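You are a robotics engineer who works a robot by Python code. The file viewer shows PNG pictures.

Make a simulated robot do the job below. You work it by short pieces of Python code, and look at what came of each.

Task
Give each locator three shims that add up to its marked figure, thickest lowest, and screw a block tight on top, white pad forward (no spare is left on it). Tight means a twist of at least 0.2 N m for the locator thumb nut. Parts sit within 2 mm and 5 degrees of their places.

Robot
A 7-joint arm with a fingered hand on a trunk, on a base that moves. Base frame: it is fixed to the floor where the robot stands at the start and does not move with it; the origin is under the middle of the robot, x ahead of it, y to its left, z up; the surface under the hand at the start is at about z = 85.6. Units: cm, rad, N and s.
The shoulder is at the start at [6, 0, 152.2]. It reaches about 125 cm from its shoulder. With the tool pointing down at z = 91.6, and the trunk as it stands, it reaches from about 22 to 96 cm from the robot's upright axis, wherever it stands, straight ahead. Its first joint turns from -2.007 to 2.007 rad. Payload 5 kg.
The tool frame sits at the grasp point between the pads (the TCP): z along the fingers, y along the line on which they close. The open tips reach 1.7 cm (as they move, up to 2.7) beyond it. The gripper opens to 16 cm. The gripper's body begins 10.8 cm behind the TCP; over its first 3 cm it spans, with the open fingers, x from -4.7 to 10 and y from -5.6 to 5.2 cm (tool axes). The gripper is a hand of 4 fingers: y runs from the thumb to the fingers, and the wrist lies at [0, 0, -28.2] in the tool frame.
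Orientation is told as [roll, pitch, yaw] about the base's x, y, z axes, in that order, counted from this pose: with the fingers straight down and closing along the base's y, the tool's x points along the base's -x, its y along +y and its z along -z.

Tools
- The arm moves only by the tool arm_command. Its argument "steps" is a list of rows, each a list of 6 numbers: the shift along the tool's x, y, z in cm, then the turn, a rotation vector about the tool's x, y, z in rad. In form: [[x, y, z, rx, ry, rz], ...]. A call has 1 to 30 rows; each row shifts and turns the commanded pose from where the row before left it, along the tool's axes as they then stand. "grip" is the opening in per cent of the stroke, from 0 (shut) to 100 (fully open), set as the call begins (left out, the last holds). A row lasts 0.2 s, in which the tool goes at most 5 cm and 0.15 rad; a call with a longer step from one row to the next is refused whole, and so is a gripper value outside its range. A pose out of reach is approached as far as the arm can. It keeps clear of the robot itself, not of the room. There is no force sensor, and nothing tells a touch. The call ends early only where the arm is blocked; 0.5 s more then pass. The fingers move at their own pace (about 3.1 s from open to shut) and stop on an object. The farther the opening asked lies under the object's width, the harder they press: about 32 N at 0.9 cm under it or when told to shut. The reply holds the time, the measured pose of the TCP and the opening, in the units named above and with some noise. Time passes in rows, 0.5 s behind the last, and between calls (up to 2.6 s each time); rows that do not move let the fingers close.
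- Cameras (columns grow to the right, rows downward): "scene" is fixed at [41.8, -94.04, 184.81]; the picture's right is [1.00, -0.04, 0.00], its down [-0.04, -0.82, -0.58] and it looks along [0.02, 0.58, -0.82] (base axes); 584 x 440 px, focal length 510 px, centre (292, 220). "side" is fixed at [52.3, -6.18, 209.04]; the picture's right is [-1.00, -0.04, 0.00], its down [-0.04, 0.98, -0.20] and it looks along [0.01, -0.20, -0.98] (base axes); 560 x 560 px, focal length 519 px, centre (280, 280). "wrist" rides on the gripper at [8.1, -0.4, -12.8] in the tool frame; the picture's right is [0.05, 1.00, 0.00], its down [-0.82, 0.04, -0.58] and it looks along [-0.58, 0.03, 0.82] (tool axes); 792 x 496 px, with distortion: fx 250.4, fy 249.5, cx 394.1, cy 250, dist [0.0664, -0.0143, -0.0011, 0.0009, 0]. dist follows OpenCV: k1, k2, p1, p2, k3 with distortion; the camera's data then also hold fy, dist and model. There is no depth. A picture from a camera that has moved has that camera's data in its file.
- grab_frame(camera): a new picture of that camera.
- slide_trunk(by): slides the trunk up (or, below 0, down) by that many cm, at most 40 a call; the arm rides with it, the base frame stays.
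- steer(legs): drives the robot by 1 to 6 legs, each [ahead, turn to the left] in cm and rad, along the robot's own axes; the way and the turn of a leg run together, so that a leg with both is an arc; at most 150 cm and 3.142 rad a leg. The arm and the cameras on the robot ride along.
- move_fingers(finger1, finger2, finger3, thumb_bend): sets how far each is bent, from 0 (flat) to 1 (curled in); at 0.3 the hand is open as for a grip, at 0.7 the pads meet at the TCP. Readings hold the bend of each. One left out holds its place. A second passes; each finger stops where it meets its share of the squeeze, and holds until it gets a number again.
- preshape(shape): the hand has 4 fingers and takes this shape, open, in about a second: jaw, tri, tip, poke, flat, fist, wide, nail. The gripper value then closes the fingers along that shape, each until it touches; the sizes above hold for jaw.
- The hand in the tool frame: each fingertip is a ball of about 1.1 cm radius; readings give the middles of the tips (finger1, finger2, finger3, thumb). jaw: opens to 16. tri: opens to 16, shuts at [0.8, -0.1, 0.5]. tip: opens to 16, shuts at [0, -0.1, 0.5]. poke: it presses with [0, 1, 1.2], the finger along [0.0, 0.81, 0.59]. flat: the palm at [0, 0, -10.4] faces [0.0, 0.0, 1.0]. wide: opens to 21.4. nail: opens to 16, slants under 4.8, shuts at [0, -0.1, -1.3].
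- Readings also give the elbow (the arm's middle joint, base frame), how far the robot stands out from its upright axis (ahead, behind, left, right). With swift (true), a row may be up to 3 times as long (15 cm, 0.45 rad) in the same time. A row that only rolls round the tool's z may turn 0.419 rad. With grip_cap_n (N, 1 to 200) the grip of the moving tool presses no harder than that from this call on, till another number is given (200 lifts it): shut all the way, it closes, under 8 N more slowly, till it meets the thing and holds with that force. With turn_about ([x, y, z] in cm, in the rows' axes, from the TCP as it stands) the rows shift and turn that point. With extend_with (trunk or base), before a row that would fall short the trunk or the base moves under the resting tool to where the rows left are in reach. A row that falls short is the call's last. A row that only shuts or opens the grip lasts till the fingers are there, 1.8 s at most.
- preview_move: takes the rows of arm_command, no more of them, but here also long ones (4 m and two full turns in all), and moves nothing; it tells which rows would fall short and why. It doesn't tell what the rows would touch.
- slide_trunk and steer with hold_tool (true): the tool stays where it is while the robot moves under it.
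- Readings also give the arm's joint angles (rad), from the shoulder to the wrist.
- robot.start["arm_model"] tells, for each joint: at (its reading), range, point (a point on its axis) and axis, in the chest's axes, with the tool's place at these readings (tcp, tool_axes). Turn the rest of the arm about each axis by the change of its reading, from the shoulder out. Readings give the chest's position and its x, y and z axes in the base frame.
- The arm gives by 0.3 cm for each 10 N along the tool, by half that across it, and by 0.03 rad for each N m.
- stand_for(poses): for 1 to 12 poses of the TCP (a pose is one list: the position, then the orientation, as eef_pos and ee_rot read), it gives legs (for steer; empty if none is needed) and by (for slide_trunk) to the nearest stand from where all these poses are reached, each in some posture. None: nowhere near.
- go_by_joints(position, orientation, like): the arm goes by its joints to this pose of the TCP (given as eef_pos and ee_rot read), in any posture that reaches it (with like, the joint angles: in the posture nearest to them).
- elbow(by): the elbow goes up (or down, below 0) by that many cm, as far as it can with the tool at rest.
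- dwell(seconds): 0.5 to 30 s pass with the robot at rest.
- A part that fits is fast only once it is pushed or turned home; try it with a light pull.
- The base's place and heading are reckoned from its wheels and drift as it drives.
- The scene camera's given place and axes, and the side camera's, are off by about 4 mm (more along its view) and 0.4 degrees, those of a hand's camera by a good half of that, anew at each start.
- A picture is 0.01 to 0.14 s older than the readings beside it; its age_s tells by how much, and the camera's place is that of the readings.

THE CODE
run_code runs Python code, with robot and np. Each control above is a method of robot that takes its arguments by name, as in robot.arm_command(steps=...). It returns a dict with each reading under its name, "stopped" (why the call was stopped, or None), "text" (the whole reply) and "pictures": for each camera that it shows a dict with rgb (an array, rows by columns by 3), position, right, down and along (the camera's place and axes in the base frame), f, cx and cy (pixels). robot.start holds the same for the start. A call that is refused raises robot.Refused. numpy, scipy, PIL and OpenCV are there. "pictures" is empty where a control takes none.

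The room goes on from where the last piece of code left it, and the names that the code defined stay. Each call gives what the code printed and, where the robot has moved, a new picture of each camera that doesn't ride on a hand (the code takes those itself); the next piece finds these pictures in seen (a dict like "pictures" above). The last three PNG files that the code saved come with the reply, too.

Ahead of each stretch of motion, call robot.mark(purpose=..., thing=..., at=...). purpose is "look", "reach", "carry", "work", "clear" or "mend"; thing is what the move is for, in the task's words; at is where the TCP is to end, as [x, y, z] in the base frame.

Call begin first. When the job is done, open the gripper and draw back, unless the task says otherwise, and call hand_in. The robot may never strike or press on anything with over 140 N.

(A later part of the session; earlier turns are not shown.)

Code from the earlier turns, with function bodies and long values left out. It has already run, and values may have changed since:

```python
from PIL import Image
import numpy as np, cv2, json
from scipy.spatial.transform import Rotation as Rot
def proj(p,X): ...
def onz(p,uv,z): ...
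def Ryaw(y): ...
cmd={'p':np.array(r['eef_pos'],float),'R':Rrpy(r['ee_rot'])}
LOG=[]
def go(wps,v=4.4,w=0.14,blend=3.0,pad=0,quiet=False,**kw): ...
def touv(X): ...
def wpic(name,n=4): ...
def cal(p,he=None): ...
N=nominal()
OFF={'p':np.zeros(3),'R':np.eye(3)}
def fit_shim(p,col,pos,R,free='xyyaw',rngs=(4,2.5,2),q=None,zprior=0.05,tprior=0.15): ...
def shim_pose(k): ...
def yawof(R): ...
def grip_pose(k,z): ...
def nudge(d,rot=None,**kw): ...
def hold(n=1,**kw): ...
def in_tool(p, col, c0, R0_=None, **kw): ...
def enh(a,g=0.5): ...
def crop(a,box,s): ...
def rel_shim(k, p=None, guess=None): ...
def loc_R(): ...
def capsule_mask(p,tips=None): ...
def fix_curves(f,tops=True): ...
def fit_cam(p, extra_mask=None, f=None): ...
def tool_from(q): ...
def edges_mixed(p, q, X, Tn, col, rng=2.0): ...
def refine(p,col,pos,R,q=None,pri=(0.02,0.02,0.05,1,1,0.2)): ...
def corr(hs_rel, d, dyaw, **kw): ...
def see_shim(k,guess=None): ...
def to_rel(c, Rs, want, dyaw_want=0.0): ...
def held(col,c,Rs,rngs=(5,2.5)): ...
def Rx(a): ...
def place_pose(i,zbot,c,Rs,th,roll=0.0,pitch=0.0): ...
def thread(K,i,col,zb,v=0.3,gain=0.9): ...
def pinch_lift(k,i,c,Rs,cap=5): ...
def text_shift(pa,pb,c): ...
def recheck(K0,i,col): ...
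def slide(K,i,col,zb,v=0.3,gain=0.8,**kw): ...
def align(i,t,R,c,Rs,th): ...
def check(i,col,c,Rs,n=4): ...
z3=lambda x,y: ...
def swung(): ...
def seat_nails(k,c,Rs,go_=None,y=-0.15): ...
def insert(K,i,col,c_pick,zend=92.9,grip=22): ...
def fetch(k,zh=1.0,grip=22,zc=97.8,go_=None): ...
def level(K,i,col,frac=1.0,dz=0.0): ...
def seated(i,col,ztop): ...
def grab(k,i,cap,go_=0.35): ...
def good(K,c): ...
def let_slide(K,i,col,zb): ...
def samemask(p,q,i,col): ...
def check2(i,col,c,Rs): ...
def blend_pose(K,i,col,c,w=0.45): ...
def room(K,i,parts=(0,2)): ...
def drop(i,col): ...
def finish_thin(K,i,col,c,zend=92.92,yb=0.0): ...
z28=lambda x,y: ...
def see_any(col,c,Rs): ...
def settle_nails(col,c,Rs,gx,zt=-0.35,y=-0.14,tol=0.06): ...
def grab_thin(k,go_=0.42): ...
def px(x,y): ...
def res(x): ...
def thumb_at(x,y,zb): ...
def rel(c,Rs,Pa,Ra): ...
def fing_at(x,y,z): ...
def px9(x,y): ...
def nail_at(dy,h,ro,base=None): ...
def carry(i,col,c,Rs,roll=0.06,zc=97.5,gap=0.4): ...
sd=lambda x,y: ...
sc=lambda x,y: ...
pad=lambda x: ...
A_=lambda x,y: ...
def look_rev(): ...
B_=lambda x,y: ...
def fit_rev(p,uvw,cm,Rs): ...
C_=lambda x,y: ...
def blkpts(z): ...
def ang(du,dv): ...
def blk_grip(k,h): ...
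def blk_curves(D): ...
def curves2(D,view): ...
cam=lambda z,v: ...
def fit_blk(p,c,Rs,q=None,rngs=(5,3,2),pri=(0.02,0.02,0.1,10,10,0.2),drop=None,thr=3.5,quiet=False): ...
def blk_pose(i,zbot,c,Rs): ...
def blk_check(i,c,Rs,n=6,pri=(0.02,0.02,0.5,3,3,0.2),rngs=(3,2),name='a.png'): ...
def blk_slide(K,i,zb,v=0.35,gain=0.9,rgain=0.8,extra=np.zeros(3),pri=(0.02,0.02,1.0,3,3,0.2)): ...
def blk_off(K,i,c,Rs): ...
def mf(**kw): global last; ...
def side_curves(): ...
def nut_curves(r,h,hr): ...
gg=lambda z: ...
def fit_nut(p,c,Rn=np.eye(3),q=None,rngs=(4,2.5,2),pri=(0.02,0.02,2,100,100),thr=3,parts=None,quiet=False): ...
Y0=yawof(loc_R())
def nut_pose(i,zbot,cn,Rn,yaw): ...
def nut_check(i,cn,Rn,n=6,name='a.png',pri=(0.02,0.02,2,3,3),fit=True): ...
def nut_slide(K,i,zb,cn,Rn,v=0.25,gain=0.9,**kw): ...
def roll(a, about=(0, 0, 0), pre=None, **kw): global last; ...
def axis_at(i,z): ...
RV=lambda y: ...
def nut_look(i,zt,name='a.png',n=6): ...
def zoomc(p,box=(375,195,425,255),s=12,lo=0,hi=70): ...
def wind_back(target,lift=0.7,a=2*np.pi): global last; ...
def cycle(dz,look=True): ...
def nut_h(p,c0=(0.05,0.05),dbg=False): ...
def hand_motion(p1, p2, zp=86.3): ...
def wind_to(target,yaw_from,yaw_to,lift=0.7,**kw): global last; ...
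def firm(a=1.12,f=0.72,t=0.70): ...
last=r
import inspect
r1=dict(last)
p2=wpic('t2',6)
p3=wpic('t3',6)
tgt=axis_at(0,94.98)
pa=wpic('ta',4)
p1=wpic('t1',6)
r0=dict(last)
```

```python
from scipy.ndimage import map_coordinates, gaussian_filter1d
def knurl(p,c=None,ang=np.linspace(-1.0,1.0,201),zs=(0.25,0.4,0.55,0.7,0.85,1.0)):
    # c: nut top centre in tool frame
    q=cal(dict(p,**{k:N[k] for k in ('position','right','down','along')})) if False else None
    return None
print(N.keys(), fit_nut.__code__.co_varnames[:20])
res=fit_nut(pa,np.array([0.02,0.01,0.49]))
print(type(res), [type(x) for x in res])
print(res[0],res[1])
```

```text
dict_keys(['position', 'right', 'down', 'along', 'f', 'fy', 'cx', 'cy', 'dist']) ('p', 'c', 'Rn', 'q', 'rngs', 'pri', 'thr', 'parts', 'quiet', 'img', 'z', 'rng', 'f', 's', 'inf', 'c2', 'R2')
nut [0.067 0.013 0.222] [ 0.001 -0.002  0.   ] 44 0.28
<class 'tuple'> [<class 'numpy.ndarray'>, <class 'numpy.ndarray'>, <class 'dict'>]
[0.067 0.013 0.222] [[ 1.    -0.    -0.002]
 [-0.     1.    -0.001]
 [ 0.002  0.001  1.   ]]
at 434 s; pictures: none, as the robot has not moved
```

```python
ANG=np.linspace(-0.9,0.9,181)
def knurl(p,c,zs=np.linspace(0.15,0.75,9)):
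    q=cal(N)
    img=p['rgb'].mean(2)
    rows=[]
    for z in zs:
        X=np.c_[c[0]+1.2*np.cos(ANG),c[1]+1.2*np.sin(ANG),np.full(len(ANG),c[2]+z)]
        uv=proj(q,X)
        rows.append(map_coordinates(img,[uv[:,1],uv[:,0]],order=3))
    r=np.array(rows); m=r.mean(0); m=m/gaussian_filter1d(m,12)-1
    return r,m
def kphase(m,n):
    w=np.hanning(len(m)); z=(w*m*np.exp(-1j*n*ANG)).sum()/w.sum()*2
    return abs(z),np.angle(z)
cA=res[0]
r,m=knurl(pa,cA)
print([(n,round(kphase(m,n)[0],3)) for n in range(16,64,2)])
c1=fit_nut(p1,cA)[0]
r1_,m1=knurl(p1,c1)
print([(n,round(kphase(m1,n)[0],3)) for n in range(16,64,2)])
im=np.vstack([r,r1_]); im=np.clip(im/im.mean()*110,0,255).astype('uint8')
Image.fromarray(im).resize((181*6,18*14)).save('a.png')
```

```text
[(16, np.float64(0.031)), (18, np.float64(0.023)), (20, np.float64(0.013)), (22, np.float64(0.013)), (24, np.float64(0.02)), (26, np.float64(0.025)), (28, np.float64(0.027)), (30, np.float64(0.044)), (32, np.float64(0.053)), (34, np.float64(0.044)), (36, np.float64(0.029)), (38, np.float64(0.021)), (40, np.float64(0.015)), (42, np.float64(0.01)), (44, np.float64(0.007)), (46, np.float64(0.007)), (48, np.float64(0.005)), (50, np.float64(0.002)), (52, np.float64(0.004)), (54, np.float64(0.006)), (56, np.float64(0.006)), (58, np.float64(0.004)), (60, np.float64(0.002)), (62, np.float64(0.001))]
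nut [0.032 0.002 0.242] [ 0.001 -0.002  0.   ] 33 0.29
[(16, np.float64(0.012)), (18, np.float64(0.023)), (20, np.float64(0.032)), (22, np.float64(0.034)), (24, np.float64(0.032)), (26, np.float64(0.035)), (28, np.float64(0.048)), (30, np.float64(0.062)), (32, np.float64(0.063)), (34, np.float64(0.05)), (36, np.float64(0.033)), (38, np.float64(0.02)), (40, np.float64(0.011)), (42, np.float64(0.004)), (44, np.float64(0.001)), (46, np.float64(0.001)), (48, np.float64(0.003)), (50, np.float64(0.004)), (52, np.float64(0.004)), (54, np.float64(0.003)), (56, np.float64(0.002)), (58, np.float64(0.001)), (60, np.float64(0.001)), (62, np.float64(0.002))]
at 434 s; pictures: a.png
```

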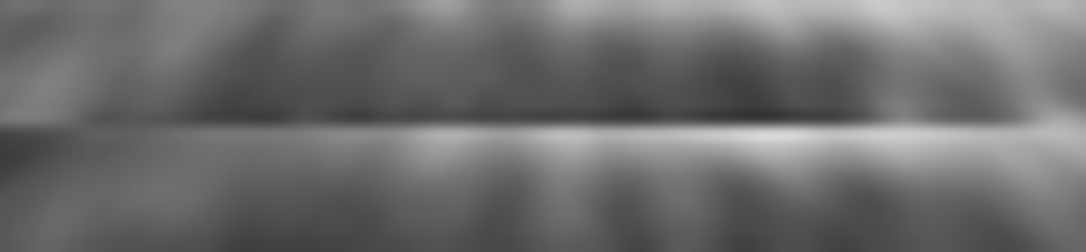

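```python
def kph(p,c0):
    c=fit_nut(p,c0,quiet=True)[0]
    a,ph=kphase(knurl(p,c)[1],32)
    return c,a,ph
for nm,p in (('p3',p3),('pa',pa),('p1',p1)):
    c,a,ph=kph(p,cA); print(nm,c.round(2),round(a,3),round(ph,2))
PS=[p1]
for k in range(3):
    roll(0.14)
    p=wpic('s%d'%k,6); PS.append(p)
    c,a,ph=kph(p,c1); print('  knurl',c.round(2),round(a,3),round(ph,2), 'q5+q7',last['joint angles'][4]+last['joint angles'][6], last['ee_rot'])
Image.fromarray(np.vstack([np.hstack([zoomc(PS[0],(340,170,460,280),5,0,160),zoomc(PS[1],(340,170,460,280),5,0,160)]),np.hstack([zoomc(PS[2],(340,170,460,280),5,0,160),zoomc(PS[3],(340,170,460,280),5,0,160)])])).save('a.png')
```

```text
p3 [0.1  0.06 0.41] 0.047 2.81
pa [0.09 0.01 0.19] 0.053 -0.79
p1 [0.03 0.   0.24] 0.063 -0.92
t 435.1 uvz [ 1.413 60.121 94.98 ] err [-0.122  0.057  0.29 ] rerr [0.005 0.001 0.   ] w 13.76 tips [0.07, 2.07, 0.59] [0.01, -2.41, 0.47] q [0.906, 1.134, -0.037, 2.101, -0.353, -0.093, -1.41]
code163:11: RuntimeWarning: Mean of empty slice.
  inf=dict(n=int(ok.sum()),res=float(np.abs(s.fun[:-5]).mean()),uv=proj(q,g(z)[0]),e=e[ok]); c2,R2=c+z[:3],Rot.from_rotvec(np.r_[z[3:5],0]).as_matrix()@Rn
numpy/_core/_methods.py:144: RuntimeWarning: invalid value encountered in scalar divide
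  ret = ret.dtype.type(ret / rcount)
  knurl [0.03 0.   0.24] 0.055 1.31 q5+q7 -1.763 [0.002, 0.005, -0.728]
t 435.8 uvz [ 1.591 59.93  95.08 ] err [-0.152  0.317  0.39 ] rerr [0.008 0.006 0.004] w 13.57 tips [0.01, 2.01, 0.56] [-0.01, -2.15, 0.33] q [0.911, 1.133, -0.028, 2.103, -0.288, -0.087, -1.342]
  knurl [0.03 0.   0.24] 0.08 1.34 q5+q7 -1.6300000000000001 [0.0, 0.011, -0.864]
t 436.5 uvz [ 1.696 59.945 95.03 ] err [-0.072  0.387  0.34 ] rerr [0.003 0.001 0.003] w 13.45 tips [0.01, 2.01, 0.56] [0.09, -1.96, 0.31] q [0.916, 1.133, -0.023, 2.105, -0.222, -0.094, -1.269]
  knurl [0.03 0.   0.24] 0.071 0.16 q5+q7 -1.4909999999999999 [0.0, 0.003, -1.005]
at 437 s; pictures: scene, side, a.png
```

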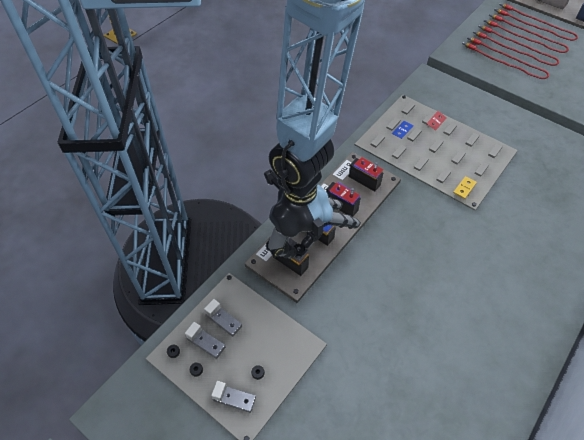

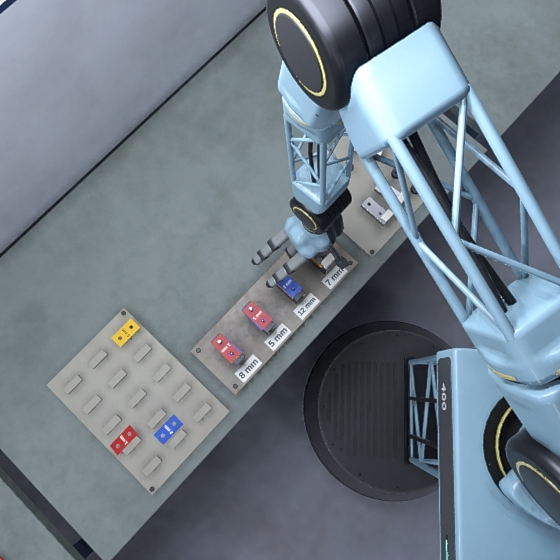

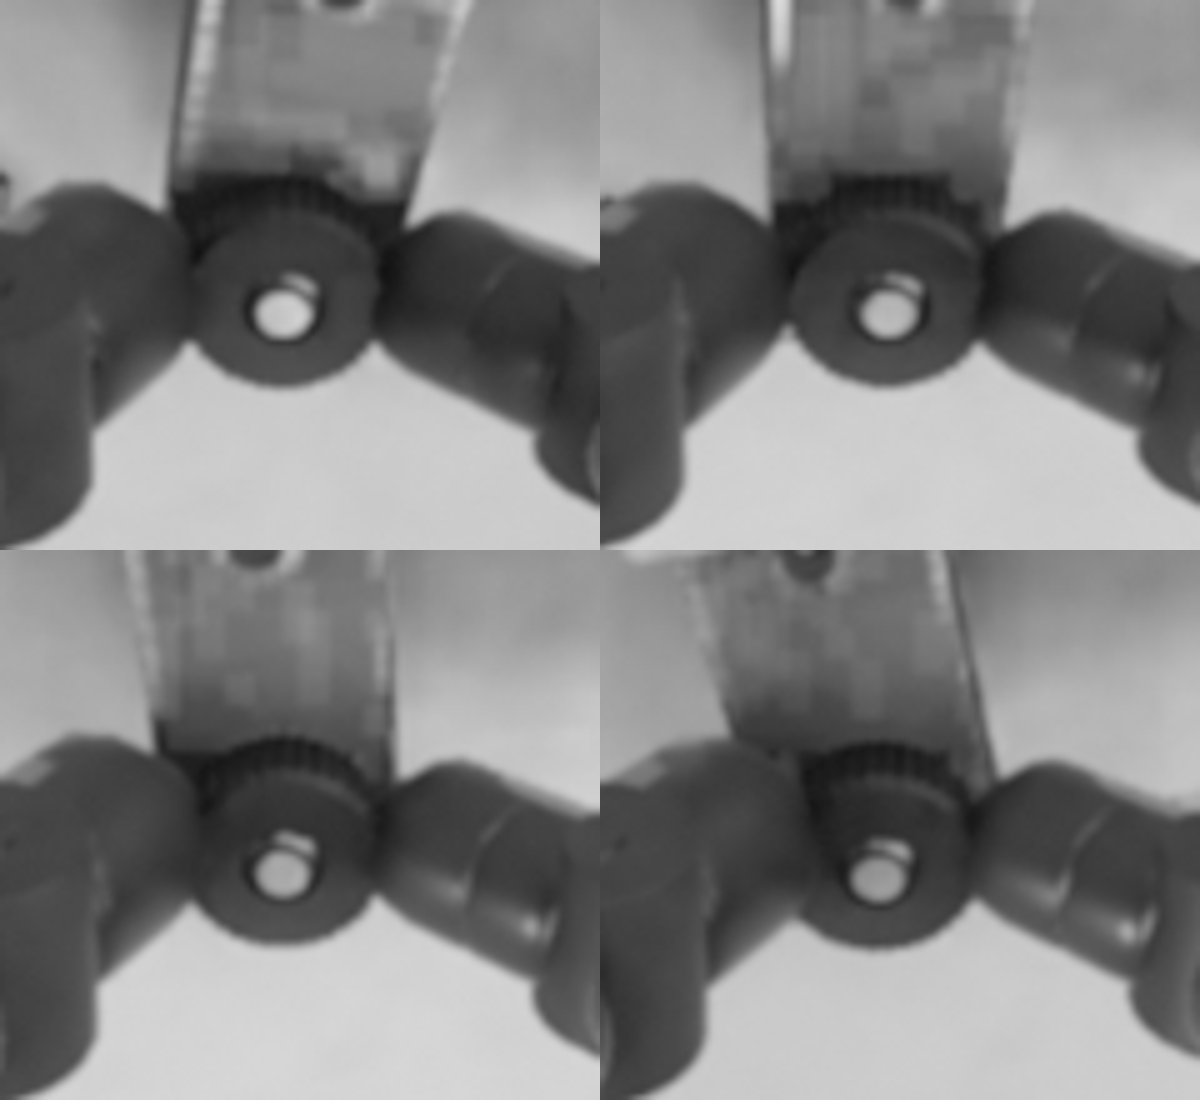

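```python
p2=PS[-1]; r1=dict(last)
mf(finger2=0.612,thumb_bend=0.618)
p3=wpic('t3',6)
print(last['ee_rot'],last['eef_pos'],last['joint angles'])
print(r1['ee_rot'],r1['eef_pos'],r1['joint angles'])
hand_motion(p2,p3)
nut_h(p3)
c,a,ph=kph(p3,cA); print('knurl',c.round(2),round(a,3),round(ph,2))
Image.fromarray(np.hstack([zoomc(p2,(340,170,460,280),6,0,160),zoomc(p3,(340,170,460,280),6,0,160)])).save('a.png')
```

```text
t 437.7 uvz [ 1.618 60.038 94.99 ] err [-0.052  0.267  0.3  ] rerr [ 0.004  0.    -0.001] w 14.49 tips [-0.05, 2.83, 0.6] [-0.01, -3.18, 0.39] q [0.92, 1.133, -0.021, 2.103, -0.222, -0.093, -1.269]
[0.001, 0.004, -1.009] [46.77, -37.68, 94.99] [0.92, 1.133, -0.021, 2.103, -0.222, -0.093, -1.269]
[0.0, 0.003, -1.005] [46.75, -37.56, 95.03] [0.916, 1.133, -0.023, 2.105, -0.222, -0.094, -1.269]
hand moved [-0.102  0.251 -0.015] turned [ 0.002  0.001 -0.009] 147 0.247
stud in tool [ 0.02 -0.02  0.3 ] 0.06 nut top - stud top -0.191 side 0.00
knurl [ 0.11 -0.02  0.14] 0.059 -0.64
at 438 s; pictures: scene, side, a.png
```

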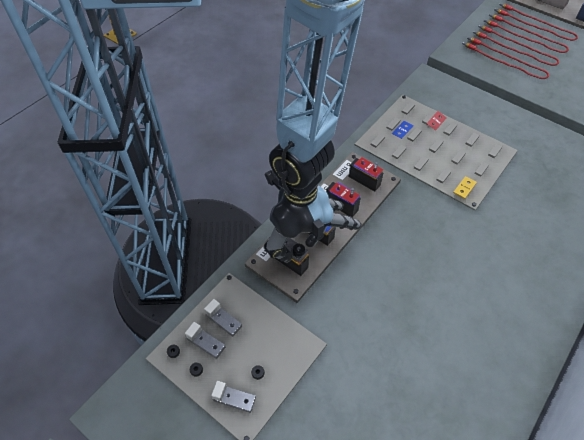

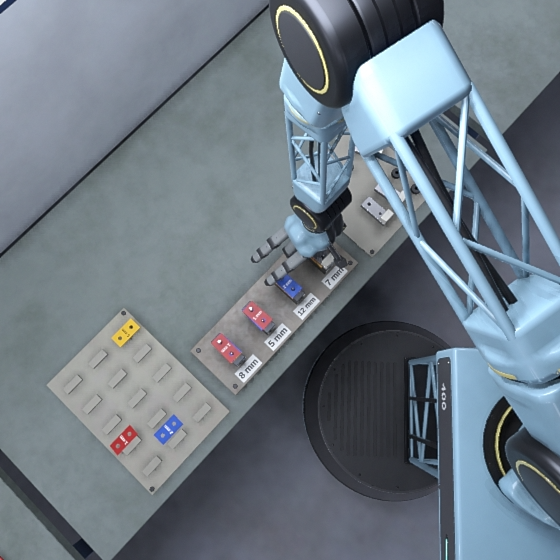

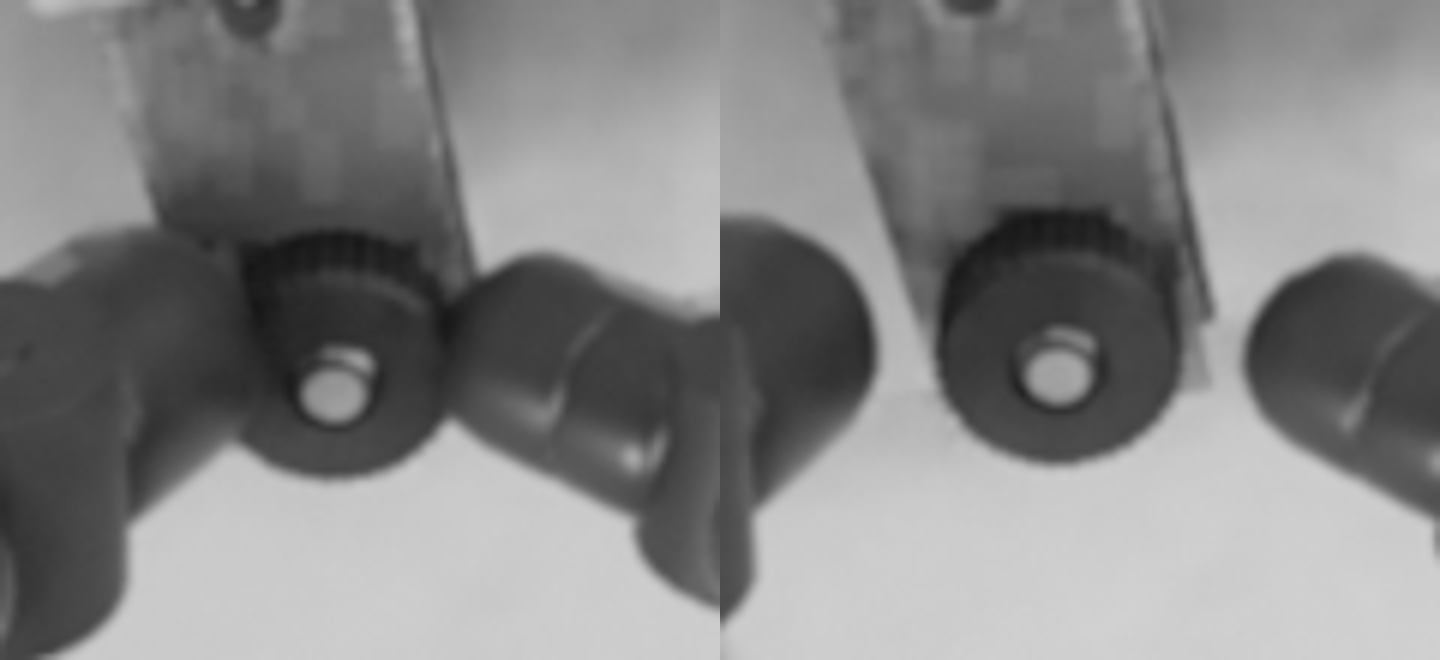

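```python
def stud_uv(p):
    img=p['rgb'].mean(2); sub=img[220:245,385:410]
    from scipy.ndimage import gaussian_filter, label
    g=gaussian_filter(sub,1.5); j=np.unravel_index(g.argmax(),g.shape)
    m=(sub>0.5*(g.max()+np.percentile(sub,20)))
    from scipy.ndimage import binary_opening
    m=binary_opening(m,np.ones((4,4)))
    L,n=label(m); m=L==L[j]
    yy,xx=np.nonzero(m); w=sub[m]
    return np.array([385+(xx*w).sum()/w.sum(),220+(yy*w).sum()/w.sum()])
q=cal(N)
strips=[]
for nm,p in (('pa',pa),('p1',PS[0]),('s0',PS[1]),('s1',PS[2]),('s2',PS[3]),('p3',p3)):
    uv=stud_uv(p); X=onz(q,uv,0.07) 
    X=np.array(X).ravel()
    c=np.array([X[0],X[1],0.26])
    r,m=knurl(p,c,zs=np.linspace(0.2,0.9,8))
    print(nm,uv.round(2),X.round(3),[(n,round(kphase(m,n)[0],3),round(kphase(m,n)[1],2)) for n in (32,36)])
    rr=r/gaussian_filter1d(r,12,axis=1)
    strips.append(np.vstack([rr,np.ones((1,181))*0]))
im=np.vstack(strips); im=np.clip(128+(im-1)*600,0,255).astype('uint8')
Image.fromarray(im).resize((181*6,im.shape[0]*12),Image.NEAREST).save('a.png')
```

```text
pa [396.53 232.08] [ 0.075 -0.012  0.07 ] [(32, np.float64(0.056), np.float64(-1.35)), (36, np.float64(0.028), np.float64(-2.56))]
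p1 [396.43 232.42] [ 0.051 -0.017  0.07 ] [(32, np.float64(0.07), np.float64(-1.43)), (36, np.float64(0.036), np.float64(-2.2))]
s0 [397.45 232.5 ] [0.048 0.044 0.07 ] [(32, np.float64(0.068), np.float64(2.5)), (36, np.float64(0.048), np.float64(1.86))]
s1 [396.16 234.43] [-0.091 -0.026  0.07 ] [(32, np.float64(0.077), np.float64(0.42)), (36, np.float64(0.049), np.float64(0.14))]
s2 [395.52 235.48] [-0.168 -0.06   0.07 ] [(32, np.float64(0.096), np.float64(-1.6)), (36, np.float64(0.064), np.float64(-1.73))]
p3 [396.03 232.32] [ 0.057 -0.042  0.07 ] [(32, np.float64(0.07), np.float64(-1.55)), (36, np.float64(0.055), np.float64(-1.71))]
at 438 s; pictures: a.png
```

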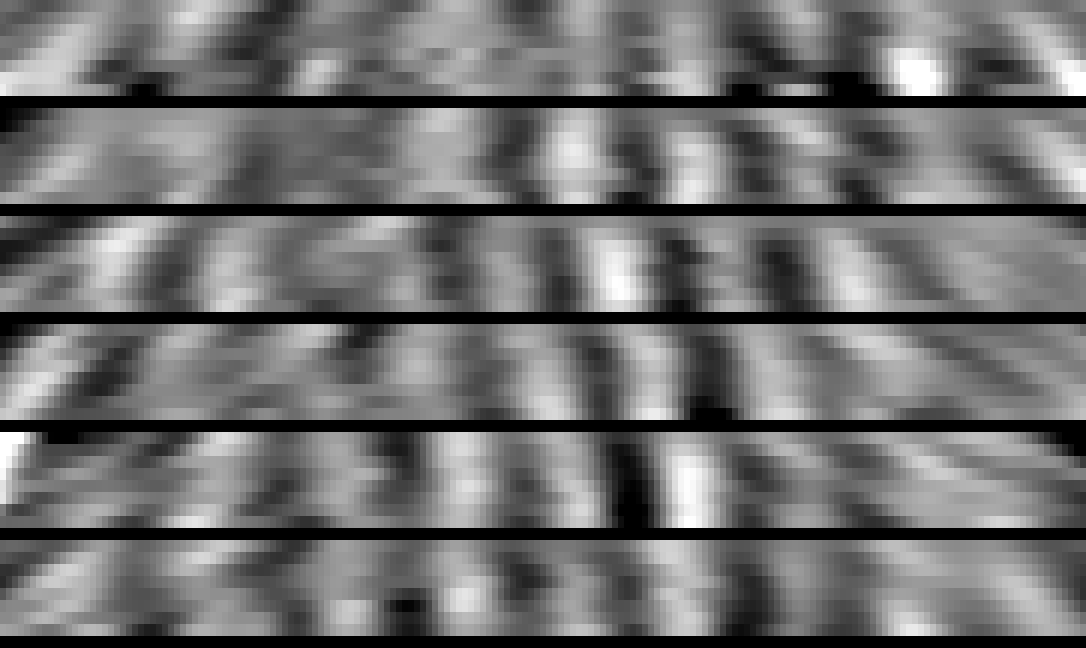

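```python
from scipy.optimize import least_squares
from scipy.ndimage import binary_dilation
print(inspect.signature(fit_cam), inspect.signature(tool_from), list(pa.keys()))
def rel_motion(pA,pB,ang,zp=None,dbg=False):
    # tool-frame motion from A to B; features on horizontal surfaces, depth per feature by class
    q=cal(N); gA=np.clip(pA['rgb'].mean(2),0,255).astype('uint8'); gB=np.clip(pB['rgb'].mean(2),0,255).astype('uint8')
    mA=binary_dilation(capsule_mask(pA)>0,iterations=12); mB=binary_dilation(capsule_mask(pB)>0,iterations=12)
    H=95.03-86.0
    yy,xx=np.mgrid[0:496,0:792]
    uv=np.c_[xx.ravel(),yy.ravel()].astype(float)
    # warp B into A assuming the commanded roll about the tool's z (valid for every depth up to parallax)
    und=cv2.undistortPoints(uv.reshape(-1,1,2),np.array([[q['f'],0,q['cx']],[0,q['fy'],q['cy']],[0,0,1.]]),np.array(q['dist'])).reshape(-1,2)
    d=und[:,:1]*q['right']+und[:,1:]*q['down']+q['along']
    t=(H-q['position'][2])/np.maximum(d[:,2],1e-3); X=q['position']+d*t[:,None]
    Rm=Rot.from_rotvec([0,0,ang]).as_matrix()
    uvB=proj(q,X@Rm).reshape(496,792,2).astype('float32')
    W=cv2.remap(gB,uvB[...,0],uvB[...,1],cv2.INTER_CUBIC)
    mW=cv2.remap(mB.astype('uint8'),uvB[...,0],uvB[...,1],cv2.INTER_NEAREST,borderValue=1)>0
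    ok=~(mA|binary_dilation(mW,iterations=10))&(d[:,2].reshape(496,792)>0.3)
    f=cv2.goodFeaturesToTrack(gA,300,0.005,6,mask=ok.astype('uint8')*255)
    g,st,er=cv2.calcOpticalFlowPyrLK(gA,W,f,None,winSize=(13,13),maxLevel=2)
    f=f[st[:,0]==1,0]; g=g[st[:,0]==1,0]
    gb=np.c_[map_coordinates(uvB[...,0],[g[:,1],g[:,0]],order=1),map_coordinates(uvB[...,1],[g[:,1],g[:,0]],order=1)]
    return f,gb,g
out={}
for nm,p,a in (('p1',PS[0],0),('s0',PS[1],.14),('s1',PS[2],.28),('s2',PS[3],.42),('p3',p3,.42)):
    try:
        r=fit_cam(p)
        print(nm,[type(x) for x in r] if isinstance(r,tuple) else type(r))
        break
    except Exception as e:
        print('err',e); break
```

```text
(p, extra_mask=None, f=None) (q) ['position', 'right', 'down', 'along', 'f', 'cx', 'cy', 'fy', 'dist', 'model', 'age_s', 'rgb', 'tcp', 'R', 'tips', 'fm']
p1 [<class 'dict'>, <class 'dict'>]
at 438 s; pictures: none, as the robot has not moved
```

```python
for nm,p,a in (('pa',pa,0),('p1',PS[0],0),('s0',PS[1],.14),('s1',PS[2],.28),('s2',PS[3],.42),('p3',p3,.42)):
    capsule_mask(p)
    q_,inf=fit_cam(p)
    t,R=tool_from(q_)
    yw=np.arctan2(R[1,1],R[0,1])
    print(nm,touv(t).round(3),'yaw+a %.4f'%(yw+a),{k:v for k,v in inf.items() if k in('n','res')})
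# feature based
def rel_fit(pA,pB,ang):
    f,gb,g=rel_motion(pA,pB,ang)
    q=cal(N)
    K=np.array([[q['f'],0,q['cx']],[0,q['fy'],q['cy']],[0,0,1.]])
    def rays(uv):
        und=cv2.undistortPoints(uv.reshape(-1,1,2).astype(float),K,np.array(q['dist'])).reshape(-1,2)
        return und[:,:1]*q['right']+und[:,1:]*q['down']+q['along']
    d=rays(f); t=(9.0-q['position'][2])/d[:,2]; X=q['position']+d*t[:,None]
    def fun(z):
        Rm=Rot.from_rotvec(z[3:]+np.array([0,0,ang])).as_matrix()
        return (proj(q,(X-z[:3])@Rm)-gb).ravel()
    s=least_squares(fun,np.zeros(6),loss='cauchy',f_scale=0.3)
    print('  moved',s.x[:3].round(3),'turn err',s.x[3:].round(4),len(f),np.median(np.abs(s.fun)).round(3))
    return s.x
for nm,p,a in (('p1',PS[0],0),('s0',PS[1],.14),('s1',PS[2],.28),('s2',PS[3],.42),('p3',p3,.42)):
    print(nm,end=''); rel_fit(pa,p,a)
print('s2->p3',end=''); rel_fit(PS[3],p3,0)
```

```text
pa [ 1.481 60.113 95.034] yaw+a 0.9803 {'n': 104, 'res': 0.09161745015729773}
p1 [ 1.492 60.124 94.968] yaw+a 0.9786 {'n': 103, 'res': 0.08778186119414821}
s0 [ 1.414 60.088 95.033] yaw+a 0.9835 {'n': 96, 'res': 0.099888473237656}
s1 [ 1.495 59.951 95.03 ] yaw+a 0.9894 {'n': 79, 'res': 0.08294942040320133}
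s2 [ 1.565 59.903 95.026] yaw+a 0.9909 {'n': 50, 'res': 0.09005095996271924}
p3 [ 1.467 60.111 95.021] yaw+a 0.9823 {'n': 50, 'res': 0.08157334812084276}
p1  moved [-0.015  0.014  0.069] turn err [-0.001  0.     0.002] 270 0.081
s0  moved [ 0.035 -0.023  0.013] turn err [-0.002  0.    -0.004] 241 0.278
s1  moved [ 0.206  0.11  -0.015] turn err [-0.002  0.002 -0.01 ] 207 0.626
s2  moved [0.2   0.225 0.02 ] turn err [-0.001  0.001 -0.011] 176 1.219
p3  moved [0.034 0.113 0.004] turn err [-0.004 -0.003 -0.003] 179 1.644
s2->p3  moved [-0.289 -0.029  0.005] turn err [-0.001  0.002  0.01 ] 207 0.252
at 438 s; pictures: none, as the robot has not moved
```

```python
print(len(LOG), type(LOG[-1]))
for r in LOG[-110:]:
    if isinstance(r,tuple): r=r[-1]
    f=r['fingertips']
    print(r['t'],r.get('shape'),r['width'],r.get('bend'),f[1],f[3],'sep %.2f'%(f[1][1]-f[3][1]),r['eef_pos'][2],r['ee_rot'][2])
```

```text
6] [-0.01, -2.96, -1.38] sep 5.82 86.0 -2.28
305.0 nail 1.92 [0.11, 0.71, 0.09, 0.55] [0.03, 1.91, -1.19] [-0.04, -2.34, -1.42] sep 4.25 86.22 -2.28
306.5 nail 1.89 [0.04, 0.71, 0.05, 0.55] [0.03, 1.91, -1.19] [-0.04, -2.34, -1.42] sep 4.25 87.35 -2.28
312.9 nail 2.05 [0.05, 0.71, 0.05, 0.55] [0.01, 1.91, -1.19] [-0.04, -2.34, -1.42] sep 4.25 95.01 2.422
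314.4 nail 1.94 [0.05, 0.71, 0.05, 0.56] [-0.07, 1.94, -1.05] [0.06, -2.28, -1.41] sep 4.22 94.22 2.43
316.0 nail 1.66 [0.1, 0.72, 0.1, 0.56] [-0.02, 1.61, -1.3] [0.06, -2.28, -1.41] sep 3.89 92.54 2.43
317.4 nail 3.75 [0.08, 0.65, 0.02, 0.5] [-0.05, 2.92, -1.2] [-0.08, -3.18, -1.39] sep 6.10 92.56 2.43
318.8 nail 3.73 [0.02, 0.65, 0.02, 0.5] [-0.05, 2.92, -1.2] [-0.08, -3.18, -1.39] sep 6.10 98.62 2.43
323.1 tip 4.28 [0.03, 0.59, 0.02, 0.59] [-0.02, 3.11, 0.57] [-0.02, -3.37, 0.37] sep 6.48 90.8 2.391
324.4 tip 4.29 [0.03, 0.59, 0.02, 0.59] [-0.02, 3.11, 0.57] [-0.02, -3.37, 0.37] sep 6.48 87.48 2.391
325.1 tip 2.96 [0.04, 0.63, 0.02, 0.62] [-0.03, 2.49, 0.63] [-0.02, -2.85, 0.38] sep 5.34 87.48 2.391
326.4 tip 2.63 [0.15, 0.64, 0.22, 0.63] [0.01, 2.21, 0.55] [0.11, -2.44, 0.31] sep 4.65 89.5 2.391
327.3 fingers 13.79 [0.02, 0.64, 0.03, 0.63] [0.01, 2.21, 0.55] [0.11, -2.44, 0.31] sep 4.65 89.49 2.391
332.9 fingers 14.02 [0.0, 0.64, 0.01, 0.63] [0.01, 2.21, 0.55] [0.11, -2.44, 0.31] sep 4.65 97.44 -0.717
334.5 fingers 14.01 [0.0, 0.64, 0.01, 0.63] [0.01, 2.21, 0.55] [0.11, -2.44, 0.31] sep 4.65 95.88 -0.717
336.0 fingers 14.01 [0.0, 0.64, 0.01, 0.63] [0.01, 2.21, 0.55] [0.11, -2.44, 0.31] sep 4.65 94.67 -0.718
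337.0 fingers 14.02 [0.0, 0.65, 0.01, 0.63] [0.01, 2.21, 0.55] [0.11, -2.44, 0.31] sep 4.65 94.11 -0.709
338.0 fingers 14.95 [0.0, 0.59, 0.0, 0.59] [-0.02, 3.12, 0.57] [-0.02, -3.56, 0.42] sep 6.68 94.1 -0.709
339.0 fingers 14.93 [0.0, 0.59, 0.0, 0.59] [-0.02, 3.12, 0.57] [-0.02, -3.56, 0.42] sep 6.68 98.45 -0.707
342.8 tip 3.57 [0.01, 0.61, 0.02, 0.61] [0.01, 2.82, 0.57] [0.04, -3.11, 0.34] sep 5.93 89.93 0.86
344.3 tip 3.57 [0.01, 0.61, 0.02, 0.61] [0.01, 2.82, 0.57] [0.04, -3.11, 0.34] sep 5.93 87.62 0.86
345.6 fingers 13.2 [0.0, 0.62, 0.02, 0.68] [0.01, 2.54, 0.89] [-0.01, -1.71, 0.49] sep 4.25 87.71 0.86
346.7 fingers 13.28 [0.0, 0.66, 0.02, 0.68] [-0.04, 1.72, 0.75] [-0.02, -1.8, 0.53] sep 3.52 89.9 0.86
348.3 nail 13.73 [0.05, 0.37, 0.03, 0.34] [-0.03, 7.6, 0.56] [-0.04, -7.87, 0.48] sep 15.47 89.75 0.86
349.1 nail 9.18 [0.05, 0.5, 0.03, 0.44] [-0.03, 5.02, 0.61] [0.04, -6.29, 0.39] sep 11.31 89.75 0.86
350.5 nail 4.15 [0.03, 0.67, 0.03, 0.5] [0.06, 2.68, -1.25] [0.06, -3.42, -1.17] sep 6.10 87.88 0.86
352.0 nail 3.47 [0.01, 0.66, 0.02, 0.52] [0.03, 2.76, -1.2] [0.02, -3.01, -1.32] sep 5.77 85.59 0.86
353.7 nail 2.09 [0.16, 0.71, 0.17, 0.54] [-0.02, 1.85, -1.25] [-0.01, -2.41, -1.39] sep 4.26 85.59 0.86
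354.9 nail 2.09 [0.26, 0.71, 0.26, 0.54] [-0.02, 1.85, -1.25] [-0.01, -2.41, -1.39] sep 4.26 87.18 0.86
355.9 fingers 12.23 [0.15, 0.71, 0.15, 0.54] [-0.02, 1.85, -1.25] [-0.01, -2.41, -1.39] sep 4.26 87.16 0.86
358.7 fingers 12.5 [0.13, 0.71, 0.14, 0.54] [-0.02, 1.85, -1.25] [-0.01, -2.41, -1.39] sep 4.26 95.36 0.132
360.0 fingers 12.5 [0.13, 0.71, 0.14, 0.54] [-0.02, 1.85, -1.25] [-0.01, -2.41, -1.39] sep 4.26 94.76 0.132
361.2 fingers 12.92 [0.09, 0.71, 0.09, 0.54] [-0.04, 1.89, -1.28] [-0.03, -2.41, -1.52] sep 4.30 94.18 0.132
362.2 fingers 13.22 [0.06, 0.71, 0.05, 0.54] [0.03, 2.02, -1.15] [-0.1, -2.23, -1.53] sep 4.25 94.06 0.13
363.8 fingers 13.48 [0.02, 0.71, 0.04, 0.55] [0.03, 2.02, -1.15] [-0.1, -2.23, -1.53] sep 4.25 94.13 -1.553
366.0 nail 3.54 [0.01, 0.66, 0.02, 0.51] [-0.03, 2.9, -1.19] [-0.01, -3.1, -1.46] sep 6.00 96.28 -1.361
367.8 nail 3.54 [0.01, 0.66, 0.02, 0.51] [-0.03, 2.9, -1.19] [-0.01, -3.1, -1.46] sep 6.00 96.3 1.053
369.1 fingers 13.31 [0.0, 0.7, 0.0, 0.61] [-0.02, 2.07, -0.77] [-0.02, -1.84, -0.88] sep 3.91 96.3 1.043
370.2 nail 5.36 [0.01, 0.58, 0.02, 0.48] [-0.02, 3.98, -0.51] [0.02, -4.02, -0.81] sep 8.00 97.52 1.043
371.5 fingers 14.44 [0.0, 0.62, 0.0, 0.6] [-0.04, 3.0, -0.04] [0.07, -2.83, 0.24] sep 5.83 97.52 1.043
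372.5 nail 7.29 [0.01, 0.52, 0.02, 0.52] [-0.03, 4.65, 0.65] [0.0, -4.92, 0.38] sep 9.57 98.33 1.043
373.7 fingers 14.66 [0.0, 0.6, 0.0, 0.61] [-0.01, 3.13, 0.73] [0.01, -3.1, 0.37] sep 6.23 98.32 1.043
375.6 fingers 14.65 [0.0, 0.61, 0.0, 0.61] [-0.01, 2.83, 0.58] [0.01, -3.1, 0.37] sep 5.93 95.71 1.544
376.1 fingers 14.65 [0.0, 0.61, 0.0, 0.61] [-0.01, 2.83, 0.58] [0.01, -3.1, 0.37] sep 5.93 95.68 1.542
377.4 fingers 13.76 [0.0, 0.64, 0.0, 0.67] [0.01, 2.31, 0.81] [0.05, -2.2, 0.53] sep 4.51 95.69 1.544
381.1 fingers 13.84 [0.0, 0.64, 0.0, 0.66] [-0.02, 2.2, 0.75] [0.07, -2.34, 0.47] sep 4.54 95.62 1.539
382.1 fingers 14.51 [0.0, 0.61, 0.0, 0.62] [0.0, 2.8, 0.75] [-0.03, -2.94, 0.28] sep 5.74 95.68 1.548
386.2 fingers 14.5 [0.0, 0.61, 0.0, 0.62] [0.0, 2.8, 0.75] [-0.01, -2.89, 0.42] sep 5.69 95.71 1.55
387.5 fingers 13.91 [0.0, 0.64, 0.0, 0.66] [-0.01, 2.25, 0.81] [-0.01, -2.36, 0.48] sep 4.61 95.75 1.547
391.2 fingers 13.91 [0.0, 0.64, 0.0, 0.65] [0.07, 2.13, 0.71] [-0.01, -2.36, 0.48] sep 4.49 95.76 1.54
392.2 fingers 14.52 [0.0, 0.61, 0.0, 0.62] [0.0, 2.81, 0.76] [0.0, -2.97, 0.43] sep 5.78 95.78 1.549
396.5 fingers 14.51 [0.0, 0.61, 0.0, 0.62] [0.0, 2.81, 0.76] [0.0, -2.97, 0.43] sep 5.78 95.58 1.549
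397.8 fingers 13.9 [0.0, 0.64, 0.0, 0.65] [0.0, 2.18, 0.73] [0.03, -2.26, 0.45] sep 4.44 95.59 1.548
401.5 fingers 13.84 [0.0, 0.64, 0.0, 0.66] [-0.02, 2.08, 0.78] [0.04, -2.23, 0.57] sep 4.31 95.78 1.536
402.5 fingers 14.5 [0.0, 0.61, 0.0, 0.62] [0.04, 2.83, 0.7] [0.03, -2.96, 0.41] sep 5.79 95.55 1.548
406.6 fingers 14.44 [0.0, 0.61, 0.0, 0.62] [-0.05, 2.99, 0.63] [0.03, -2.96, 0.41] sep 5.95 95.53 1.548
407.9 fingers 13.88 [0.0, 0.64, 0.0, 0.65] [0.03, 2.15, 0.86] [-0.03, -2.42, 0.39] sep 4.57 95.56 1.546
411.6 fingers 13.97 [0.0, 0.65, 0.0, 0.65] [0.0, 1.86, 0.63] [0.03, -2.4, 0.5] sep 4.26 95.57 1.537
412.7 fingers 14.7 [0.0, 0.61, 0.0, 0.61] [0.05, 2.77, 0.7] [-0.03, -3.1, 0.4] sep 5.87 95.59 1.546
416.2 fingers 14.65 [0.0, 0.61, 0.0, 0.61] [-0.01, 2.92, 0.64] [-0.03, -3.1, 0.4] sep 6.02 95.25 -0.212
417.4 fingers 13.27 [0.0, 0.61, 0.0, 0.7] [-0.06, 2.67, 0.95] [-0.02, -1.57, 0.6] sep 4.24 95.43 -0.218
418.7 fingers 12.91 [0.0, 0.69, 0.0, 0.7] [-0.01, 1.31, 0.51] [-0.07, -1.21, 0.42] sep 2.52 96.13 -1.328
419.0 fingers 13.07 [0.0, 0.7, 0.0, 0.7] [0.01, 1.22, 0.44] [0.0, -1.39, 0.57] sep 2.61 96.3 -1.326
420.3 fingers 14.85 [0.0, 0.61, 0.0, 0.6] [-0.05, 2.93, 0.53] [0.04, -3.33, 0.38] sep 6.26 95.3 -1.333
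421.1 fingers 14.7 [0.0, 0.61, 0.0, 0.61] [-0.05, 2.93, 0.53] [0.1, -3.14, 0.52] sep 6.07 97.19 -1.333
425.4 tip 3.56 [0.01, 0.62, 0.02, 0.61] [0.04, 2.67, 0.61] [-0.04, -3.02, 0.32] sep 5.69 95.03 -0.593
427.7 tip 2.16 [0.26, 0.66, 0.25, 0.64] [-0.01, 1.95, 0.55] [-0.02, -2.25, 0.29] sep 4.20 95.0 -0.588
428.7 fingers 13.75 [0.0, 0.66, 0.02, 0.64] [-0.01, 1.95, 0.55] [-0.02, -2.25, 0.29] sep 4.20 95.0 -0.588
429.6 fingers 13.73 [0.0, 0.66, 0.0, 0.65] [-0.01, 1.95, 0.55] [0.02, -2.07, 0.37] sep 4.02 95.14 -1.04
429.8 fingers 13.72 [0.0, 0.66, 0.0, 0.65] [-0.01, 1.95, 0.55] [0.02, -2.07, 0.37] sep 4.02 95.15 -1.04
430.9 fingers 14.65 [0.0, 0.61, 0.0, 0.61] [0.09, 2.85, 0.62] [0.03, -3.08, 0.33] sep 5.93 95.19 -1.044
432.5 fingers 14.63 [0.0, 0.61, 0.0, 0.61] [0.09, 2.85, 0.62] [0.03, -3.08, 0.33] sep 5.93 95.02 -0.593
433.4 tip 2.07 [0.01, 0.64, 0.01, 0.65] [-0.03, 2.21, 0.7] [-0.07, -2.42, 0.46] sep 4.63 95.03 -0.594
434.3 fingers 13.64 [0.01, 0.65, 0.01, 0.64] [0.0, 2.04, 0.66] [-0.04, -2.28, 0.3] sep 4.32 95.01 -0.594
435.1 fingers 13.76 [0.0, 0.65, 0.01, 0.64] [0.07, 2.07, 0.59] [0.01, -2.41, 0.47] sep 4.48 94.98 -0.728
435.8 fingers 13.57 [0.0, 0.65, 0.01, 0.65] [0.01, 2.01, 0.56] [-0.01, -2.15, 0.33] sep 4.16 95.08 -0.864
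436.5 fingers 13.45 [0.0, 0.66, 0.01, 0.65] [0.01, 2.01, 0.56] [0.09, -1.96, 0.31] sep 3.97 95.03 -1.005
437.7 fingers 14.49 [0.0, 0.61, 0.01, 0.6] [-0.05, 2.83, 0.6] [-0.01, -3.18, 0.39] sep 6.01 94.99 -1.009
at 438 s; pictures: none, as the robot has not moved
```

```python
def Rx_(a): return Rot.from_rotvec([a,0,0]).as_matrix()
def tight_pose(i,d,z=95.02,tilt=-0.06):
    R=OFF['R'].T@Ryaw(Y0+d)@Rx_(tilt)
    p=axis_at(i,z-0.04-0.45)-R@np.array([0,0,0.45])
    return p,R
def pose_fit(p):
    capsule_mask(p); q_,inf=fit_cam(p); t,R=tool_from(q_)
    return touv(t),np.arctan2(R[1,1],R[0,1]),inf['n'],inf['res']
tp=tight_pose(0,0.11); print(tp[0],cmd['p'])
robot.mark(purpose="work", thing="thumb nut of the 7 mm locator (tighten)", at=[float(x) for x in tp[0]])
go([tp])
pa=wpic('ta',6); nut_h(pa); print(pose_fit(pa))
hold(7,grip=0,grip_cap_n=200)
p1=wpic('t1',6); print(pose_fit(p1), last['bend'], last['width'])
Image.fromarray(np.hstack([zoomc(pa,(340,170,460,280),6,0,160),zoomc(p1,(340,170,460,280),6,0,160)])).save('a.png')
Image.fromarray(np.clip(p1['rgb'],0,255).astype('uint8')).save('b.png')
print(last['fingertips'])
```

```text
[ 46.808 -37.969  94.689] [ 46.822 -37.947  94.69 ]
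t 439.0 uvz [ 1.597 60.03  95.01 ] err [-0.058  0.279  0.321] rerr [ 0.006 -0.001  0.001] w 14.46 tips [-0.05, 2.83, 0.6] [-0.01, -3.18, 0.39] q [1.005, 1.134, 0.031, 2.089, -0.482, -0.061, -1.482]
stud in tool [-0.02 -0.04  0.31] 0.16 nut top - stud top -0.177 side -0.05
(array([ 1.522, 60.096, 95.043]), np.float64(0.9733659145102552), 115, 0.0861789121170802)
t 440.8 uvz [ 1.608 60.243 94.87 ] err [0.112 0.149 0.181] rerr [ 0.006  0.001 -0.004] w 2.21 tips [-0.02, 2.01, 0.6] [0.07, -2.18, 0.32] q [1.009, 1.136, 0.033, 2.087, -0.48, -0.061, -1.482]
(array([ 1.484, 60.106, 94.958]), np.float64(0.9683939480544546), 114, 0.09449996807427599) [0.18, 0.66, 0.18, 0.64] 2.21
[[3.05, 10.37, 0.06], [-0.02, 2.01, 0.6], [-3.02, 10.6, -0.15], [0.07, -2.18, 0.32]]
at 441 s; pictures: scene, side, a.png, b.png
```

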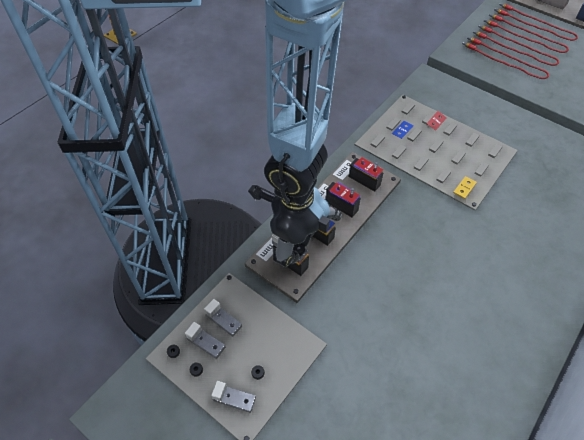

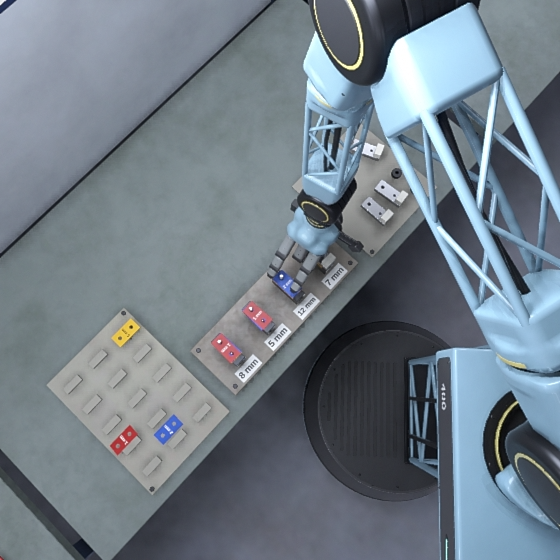

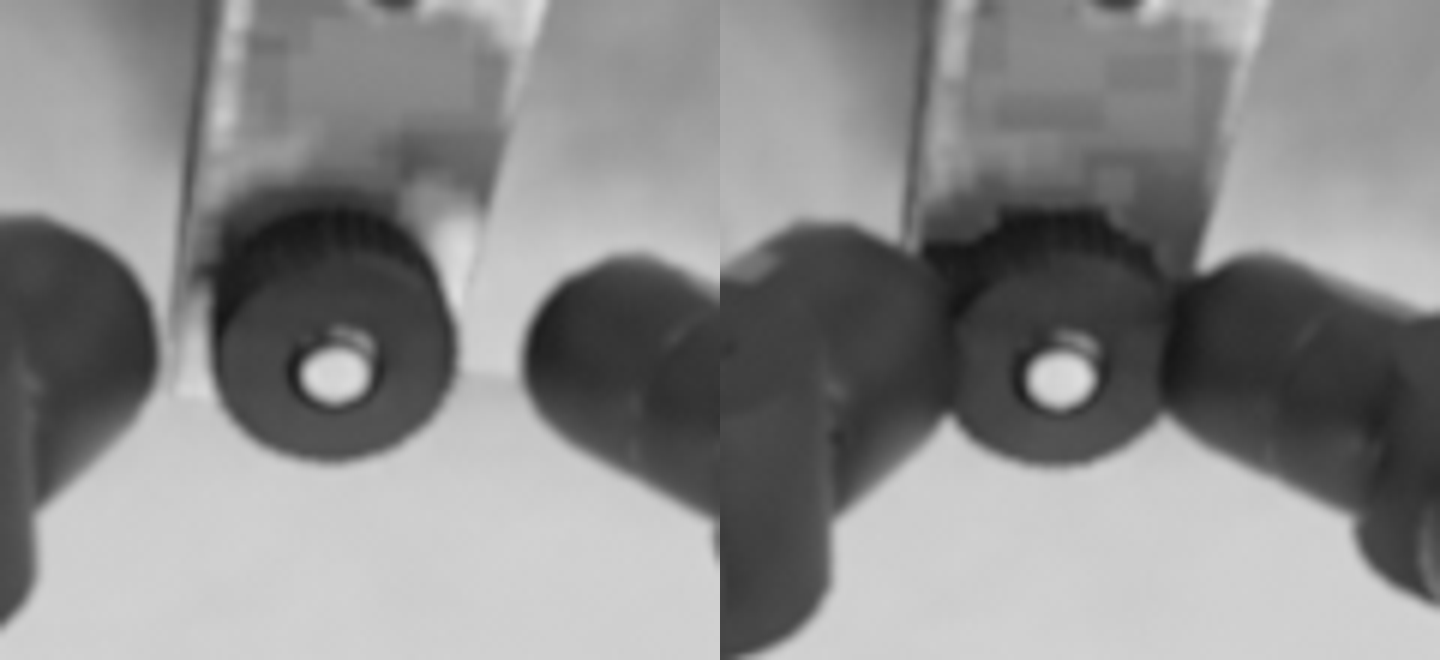

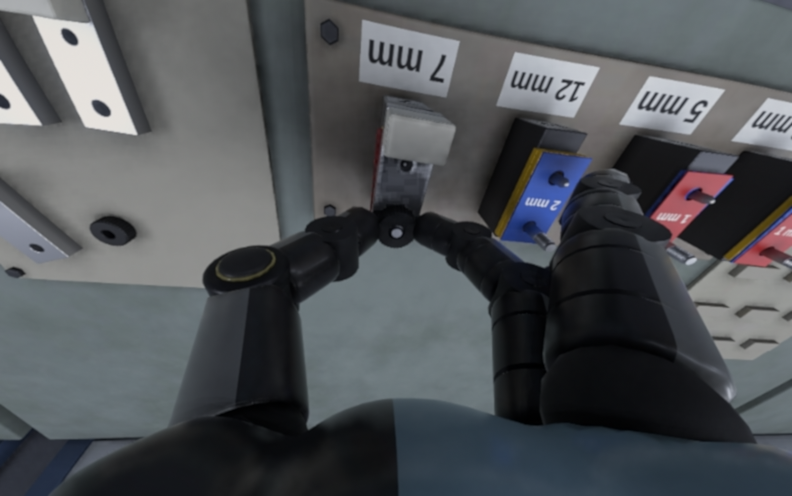

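```python
tp2=tight_pose(0,-0.11)
go([tp2],w=0.11)
p2=wpic('t2',6); print(pose_fit(p2),last['ee_rot'],last['joint angles'],last['fingertips'])
r=robot.dwell(seconds=1.0); last.update(r)
p2b=wpic('t2b',6); print(pose_fit(p2b),last['ee_rot'],last['joint angles'],last['fingertips'])
mf(finger1=0,finger3=0,finger2=0.612,thumb_bend=0.618)
p3=wpic('t3',6); print(pose_fit(p3),last['ee_rot'],last['joint angles'])
rel_fit(p2,p2b,0); rel_fit(p2b,p3,0)
q=cal(N)
for nm,p in (('pa',pa),('p1',p1),('p2',p2),('p2b',p2b),('p3',p3)):
    uv=stud_uv(p); X=np.array(onz(q,uv,0.07)).ravel()
    r,m=knurl(p,np.array([X[0],X[1],0.26]),zs=np.linspace(0.2,0.9,8))
    print(nm,uv.round(2),X.round(3),np.round(kphase(m,31),2))
Image.fromarray(np.hstack([zoomc(p2b,(340,170,460,280),6,0,160),zoomc(p3,(340,170,460,280),6,0,160)])).save('a.png')
```

```text
t 441.9 uvz [ 1.479 59.999 95.02 ] err [-0.153  0.205  0.331] rerr [0.005 0.004 0.   ] w 2.06 tips [-0.06, 1.91, 0.64] [-0.05, -1.9, 0.18] q [1.009, 1.134, 0.033, 2.096, -0.375, -0.079, -1.368]
(array([ 1.526, 59.989, 95.022]), np.float64(0.7520667487299716), 88, 0.09557378537596552) [0.06, 0.007, -0.818] [1.009, 1.134, 0.033, 2.096, -0.375, -0.079, -1.368] [[2.98, 10.45, 0.13], [-0.06, 1.91, 0.64], [-2.94, 9.52, 0.5], [-0.05, -1.9, 0.18]]
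(array([ 1.524, 59.982, 95.017]), np.float64(0.7512042387449464), 86, 0.09393283063856396) [0.061, 0.006, -0.819] [1.007, 1.134, 0.031, 2.098, -0.375, -0.08, -1.368] [[2.98, 10.45, 0.13], [-0.06, 1.91, 0.64], [-2.94, 9.52, 0.5], [-0.05, -1.9, 0.18]]
t 444.1 uvz [ 1.512 60.115 94.98 ] err [-0.043  0.155  0.291] rerr [ 0.004  0.004 -0.003] w 13.16 tips [-0.06, 2.91, 0.71] [-0.02, -3.08, 0.37] q [1.007, 1.134, 0.033, 2.096, -0.374, -0.08, -1.368]
(array([ 1.472, 60.079, 95.004]), np.float64(0.7490457369880805), 86, 0.0853887551814644) [0.059, 0.006, -0.821] [1.007, 1.134, 0.033, 2.096, -0.374, -0.08, -1.368]
  moved [ 0.008 -0.003  0.007] turn err [ 0.001 -0.001  0.001] 300 0.055
  moved [-0.109 -0.047  0.01 ] turn err [-0.    -0.001  0.002] 296 0.163
pa [395.56 232.03] [ 0.076 -0.071  0.07 ] [ 0.08 -2.54]
p1 [396.42 232.63] [ 0.037 -0.017  0.07 ] [ 0.06 -1.9 ]
p2 [395.43 233.82] [-0.05  -0.072  0.07 ] [0.1  2.45]
p2b [395.56 234.04] [-0.065 -0.063  0.07 ] [0.09 2.69]
p3 [396.43 232.62] [ 0.037 -0.017  0.07 ] [ 0.08 -3.05]
at 444 s; pictures: scene, side, a.png
```

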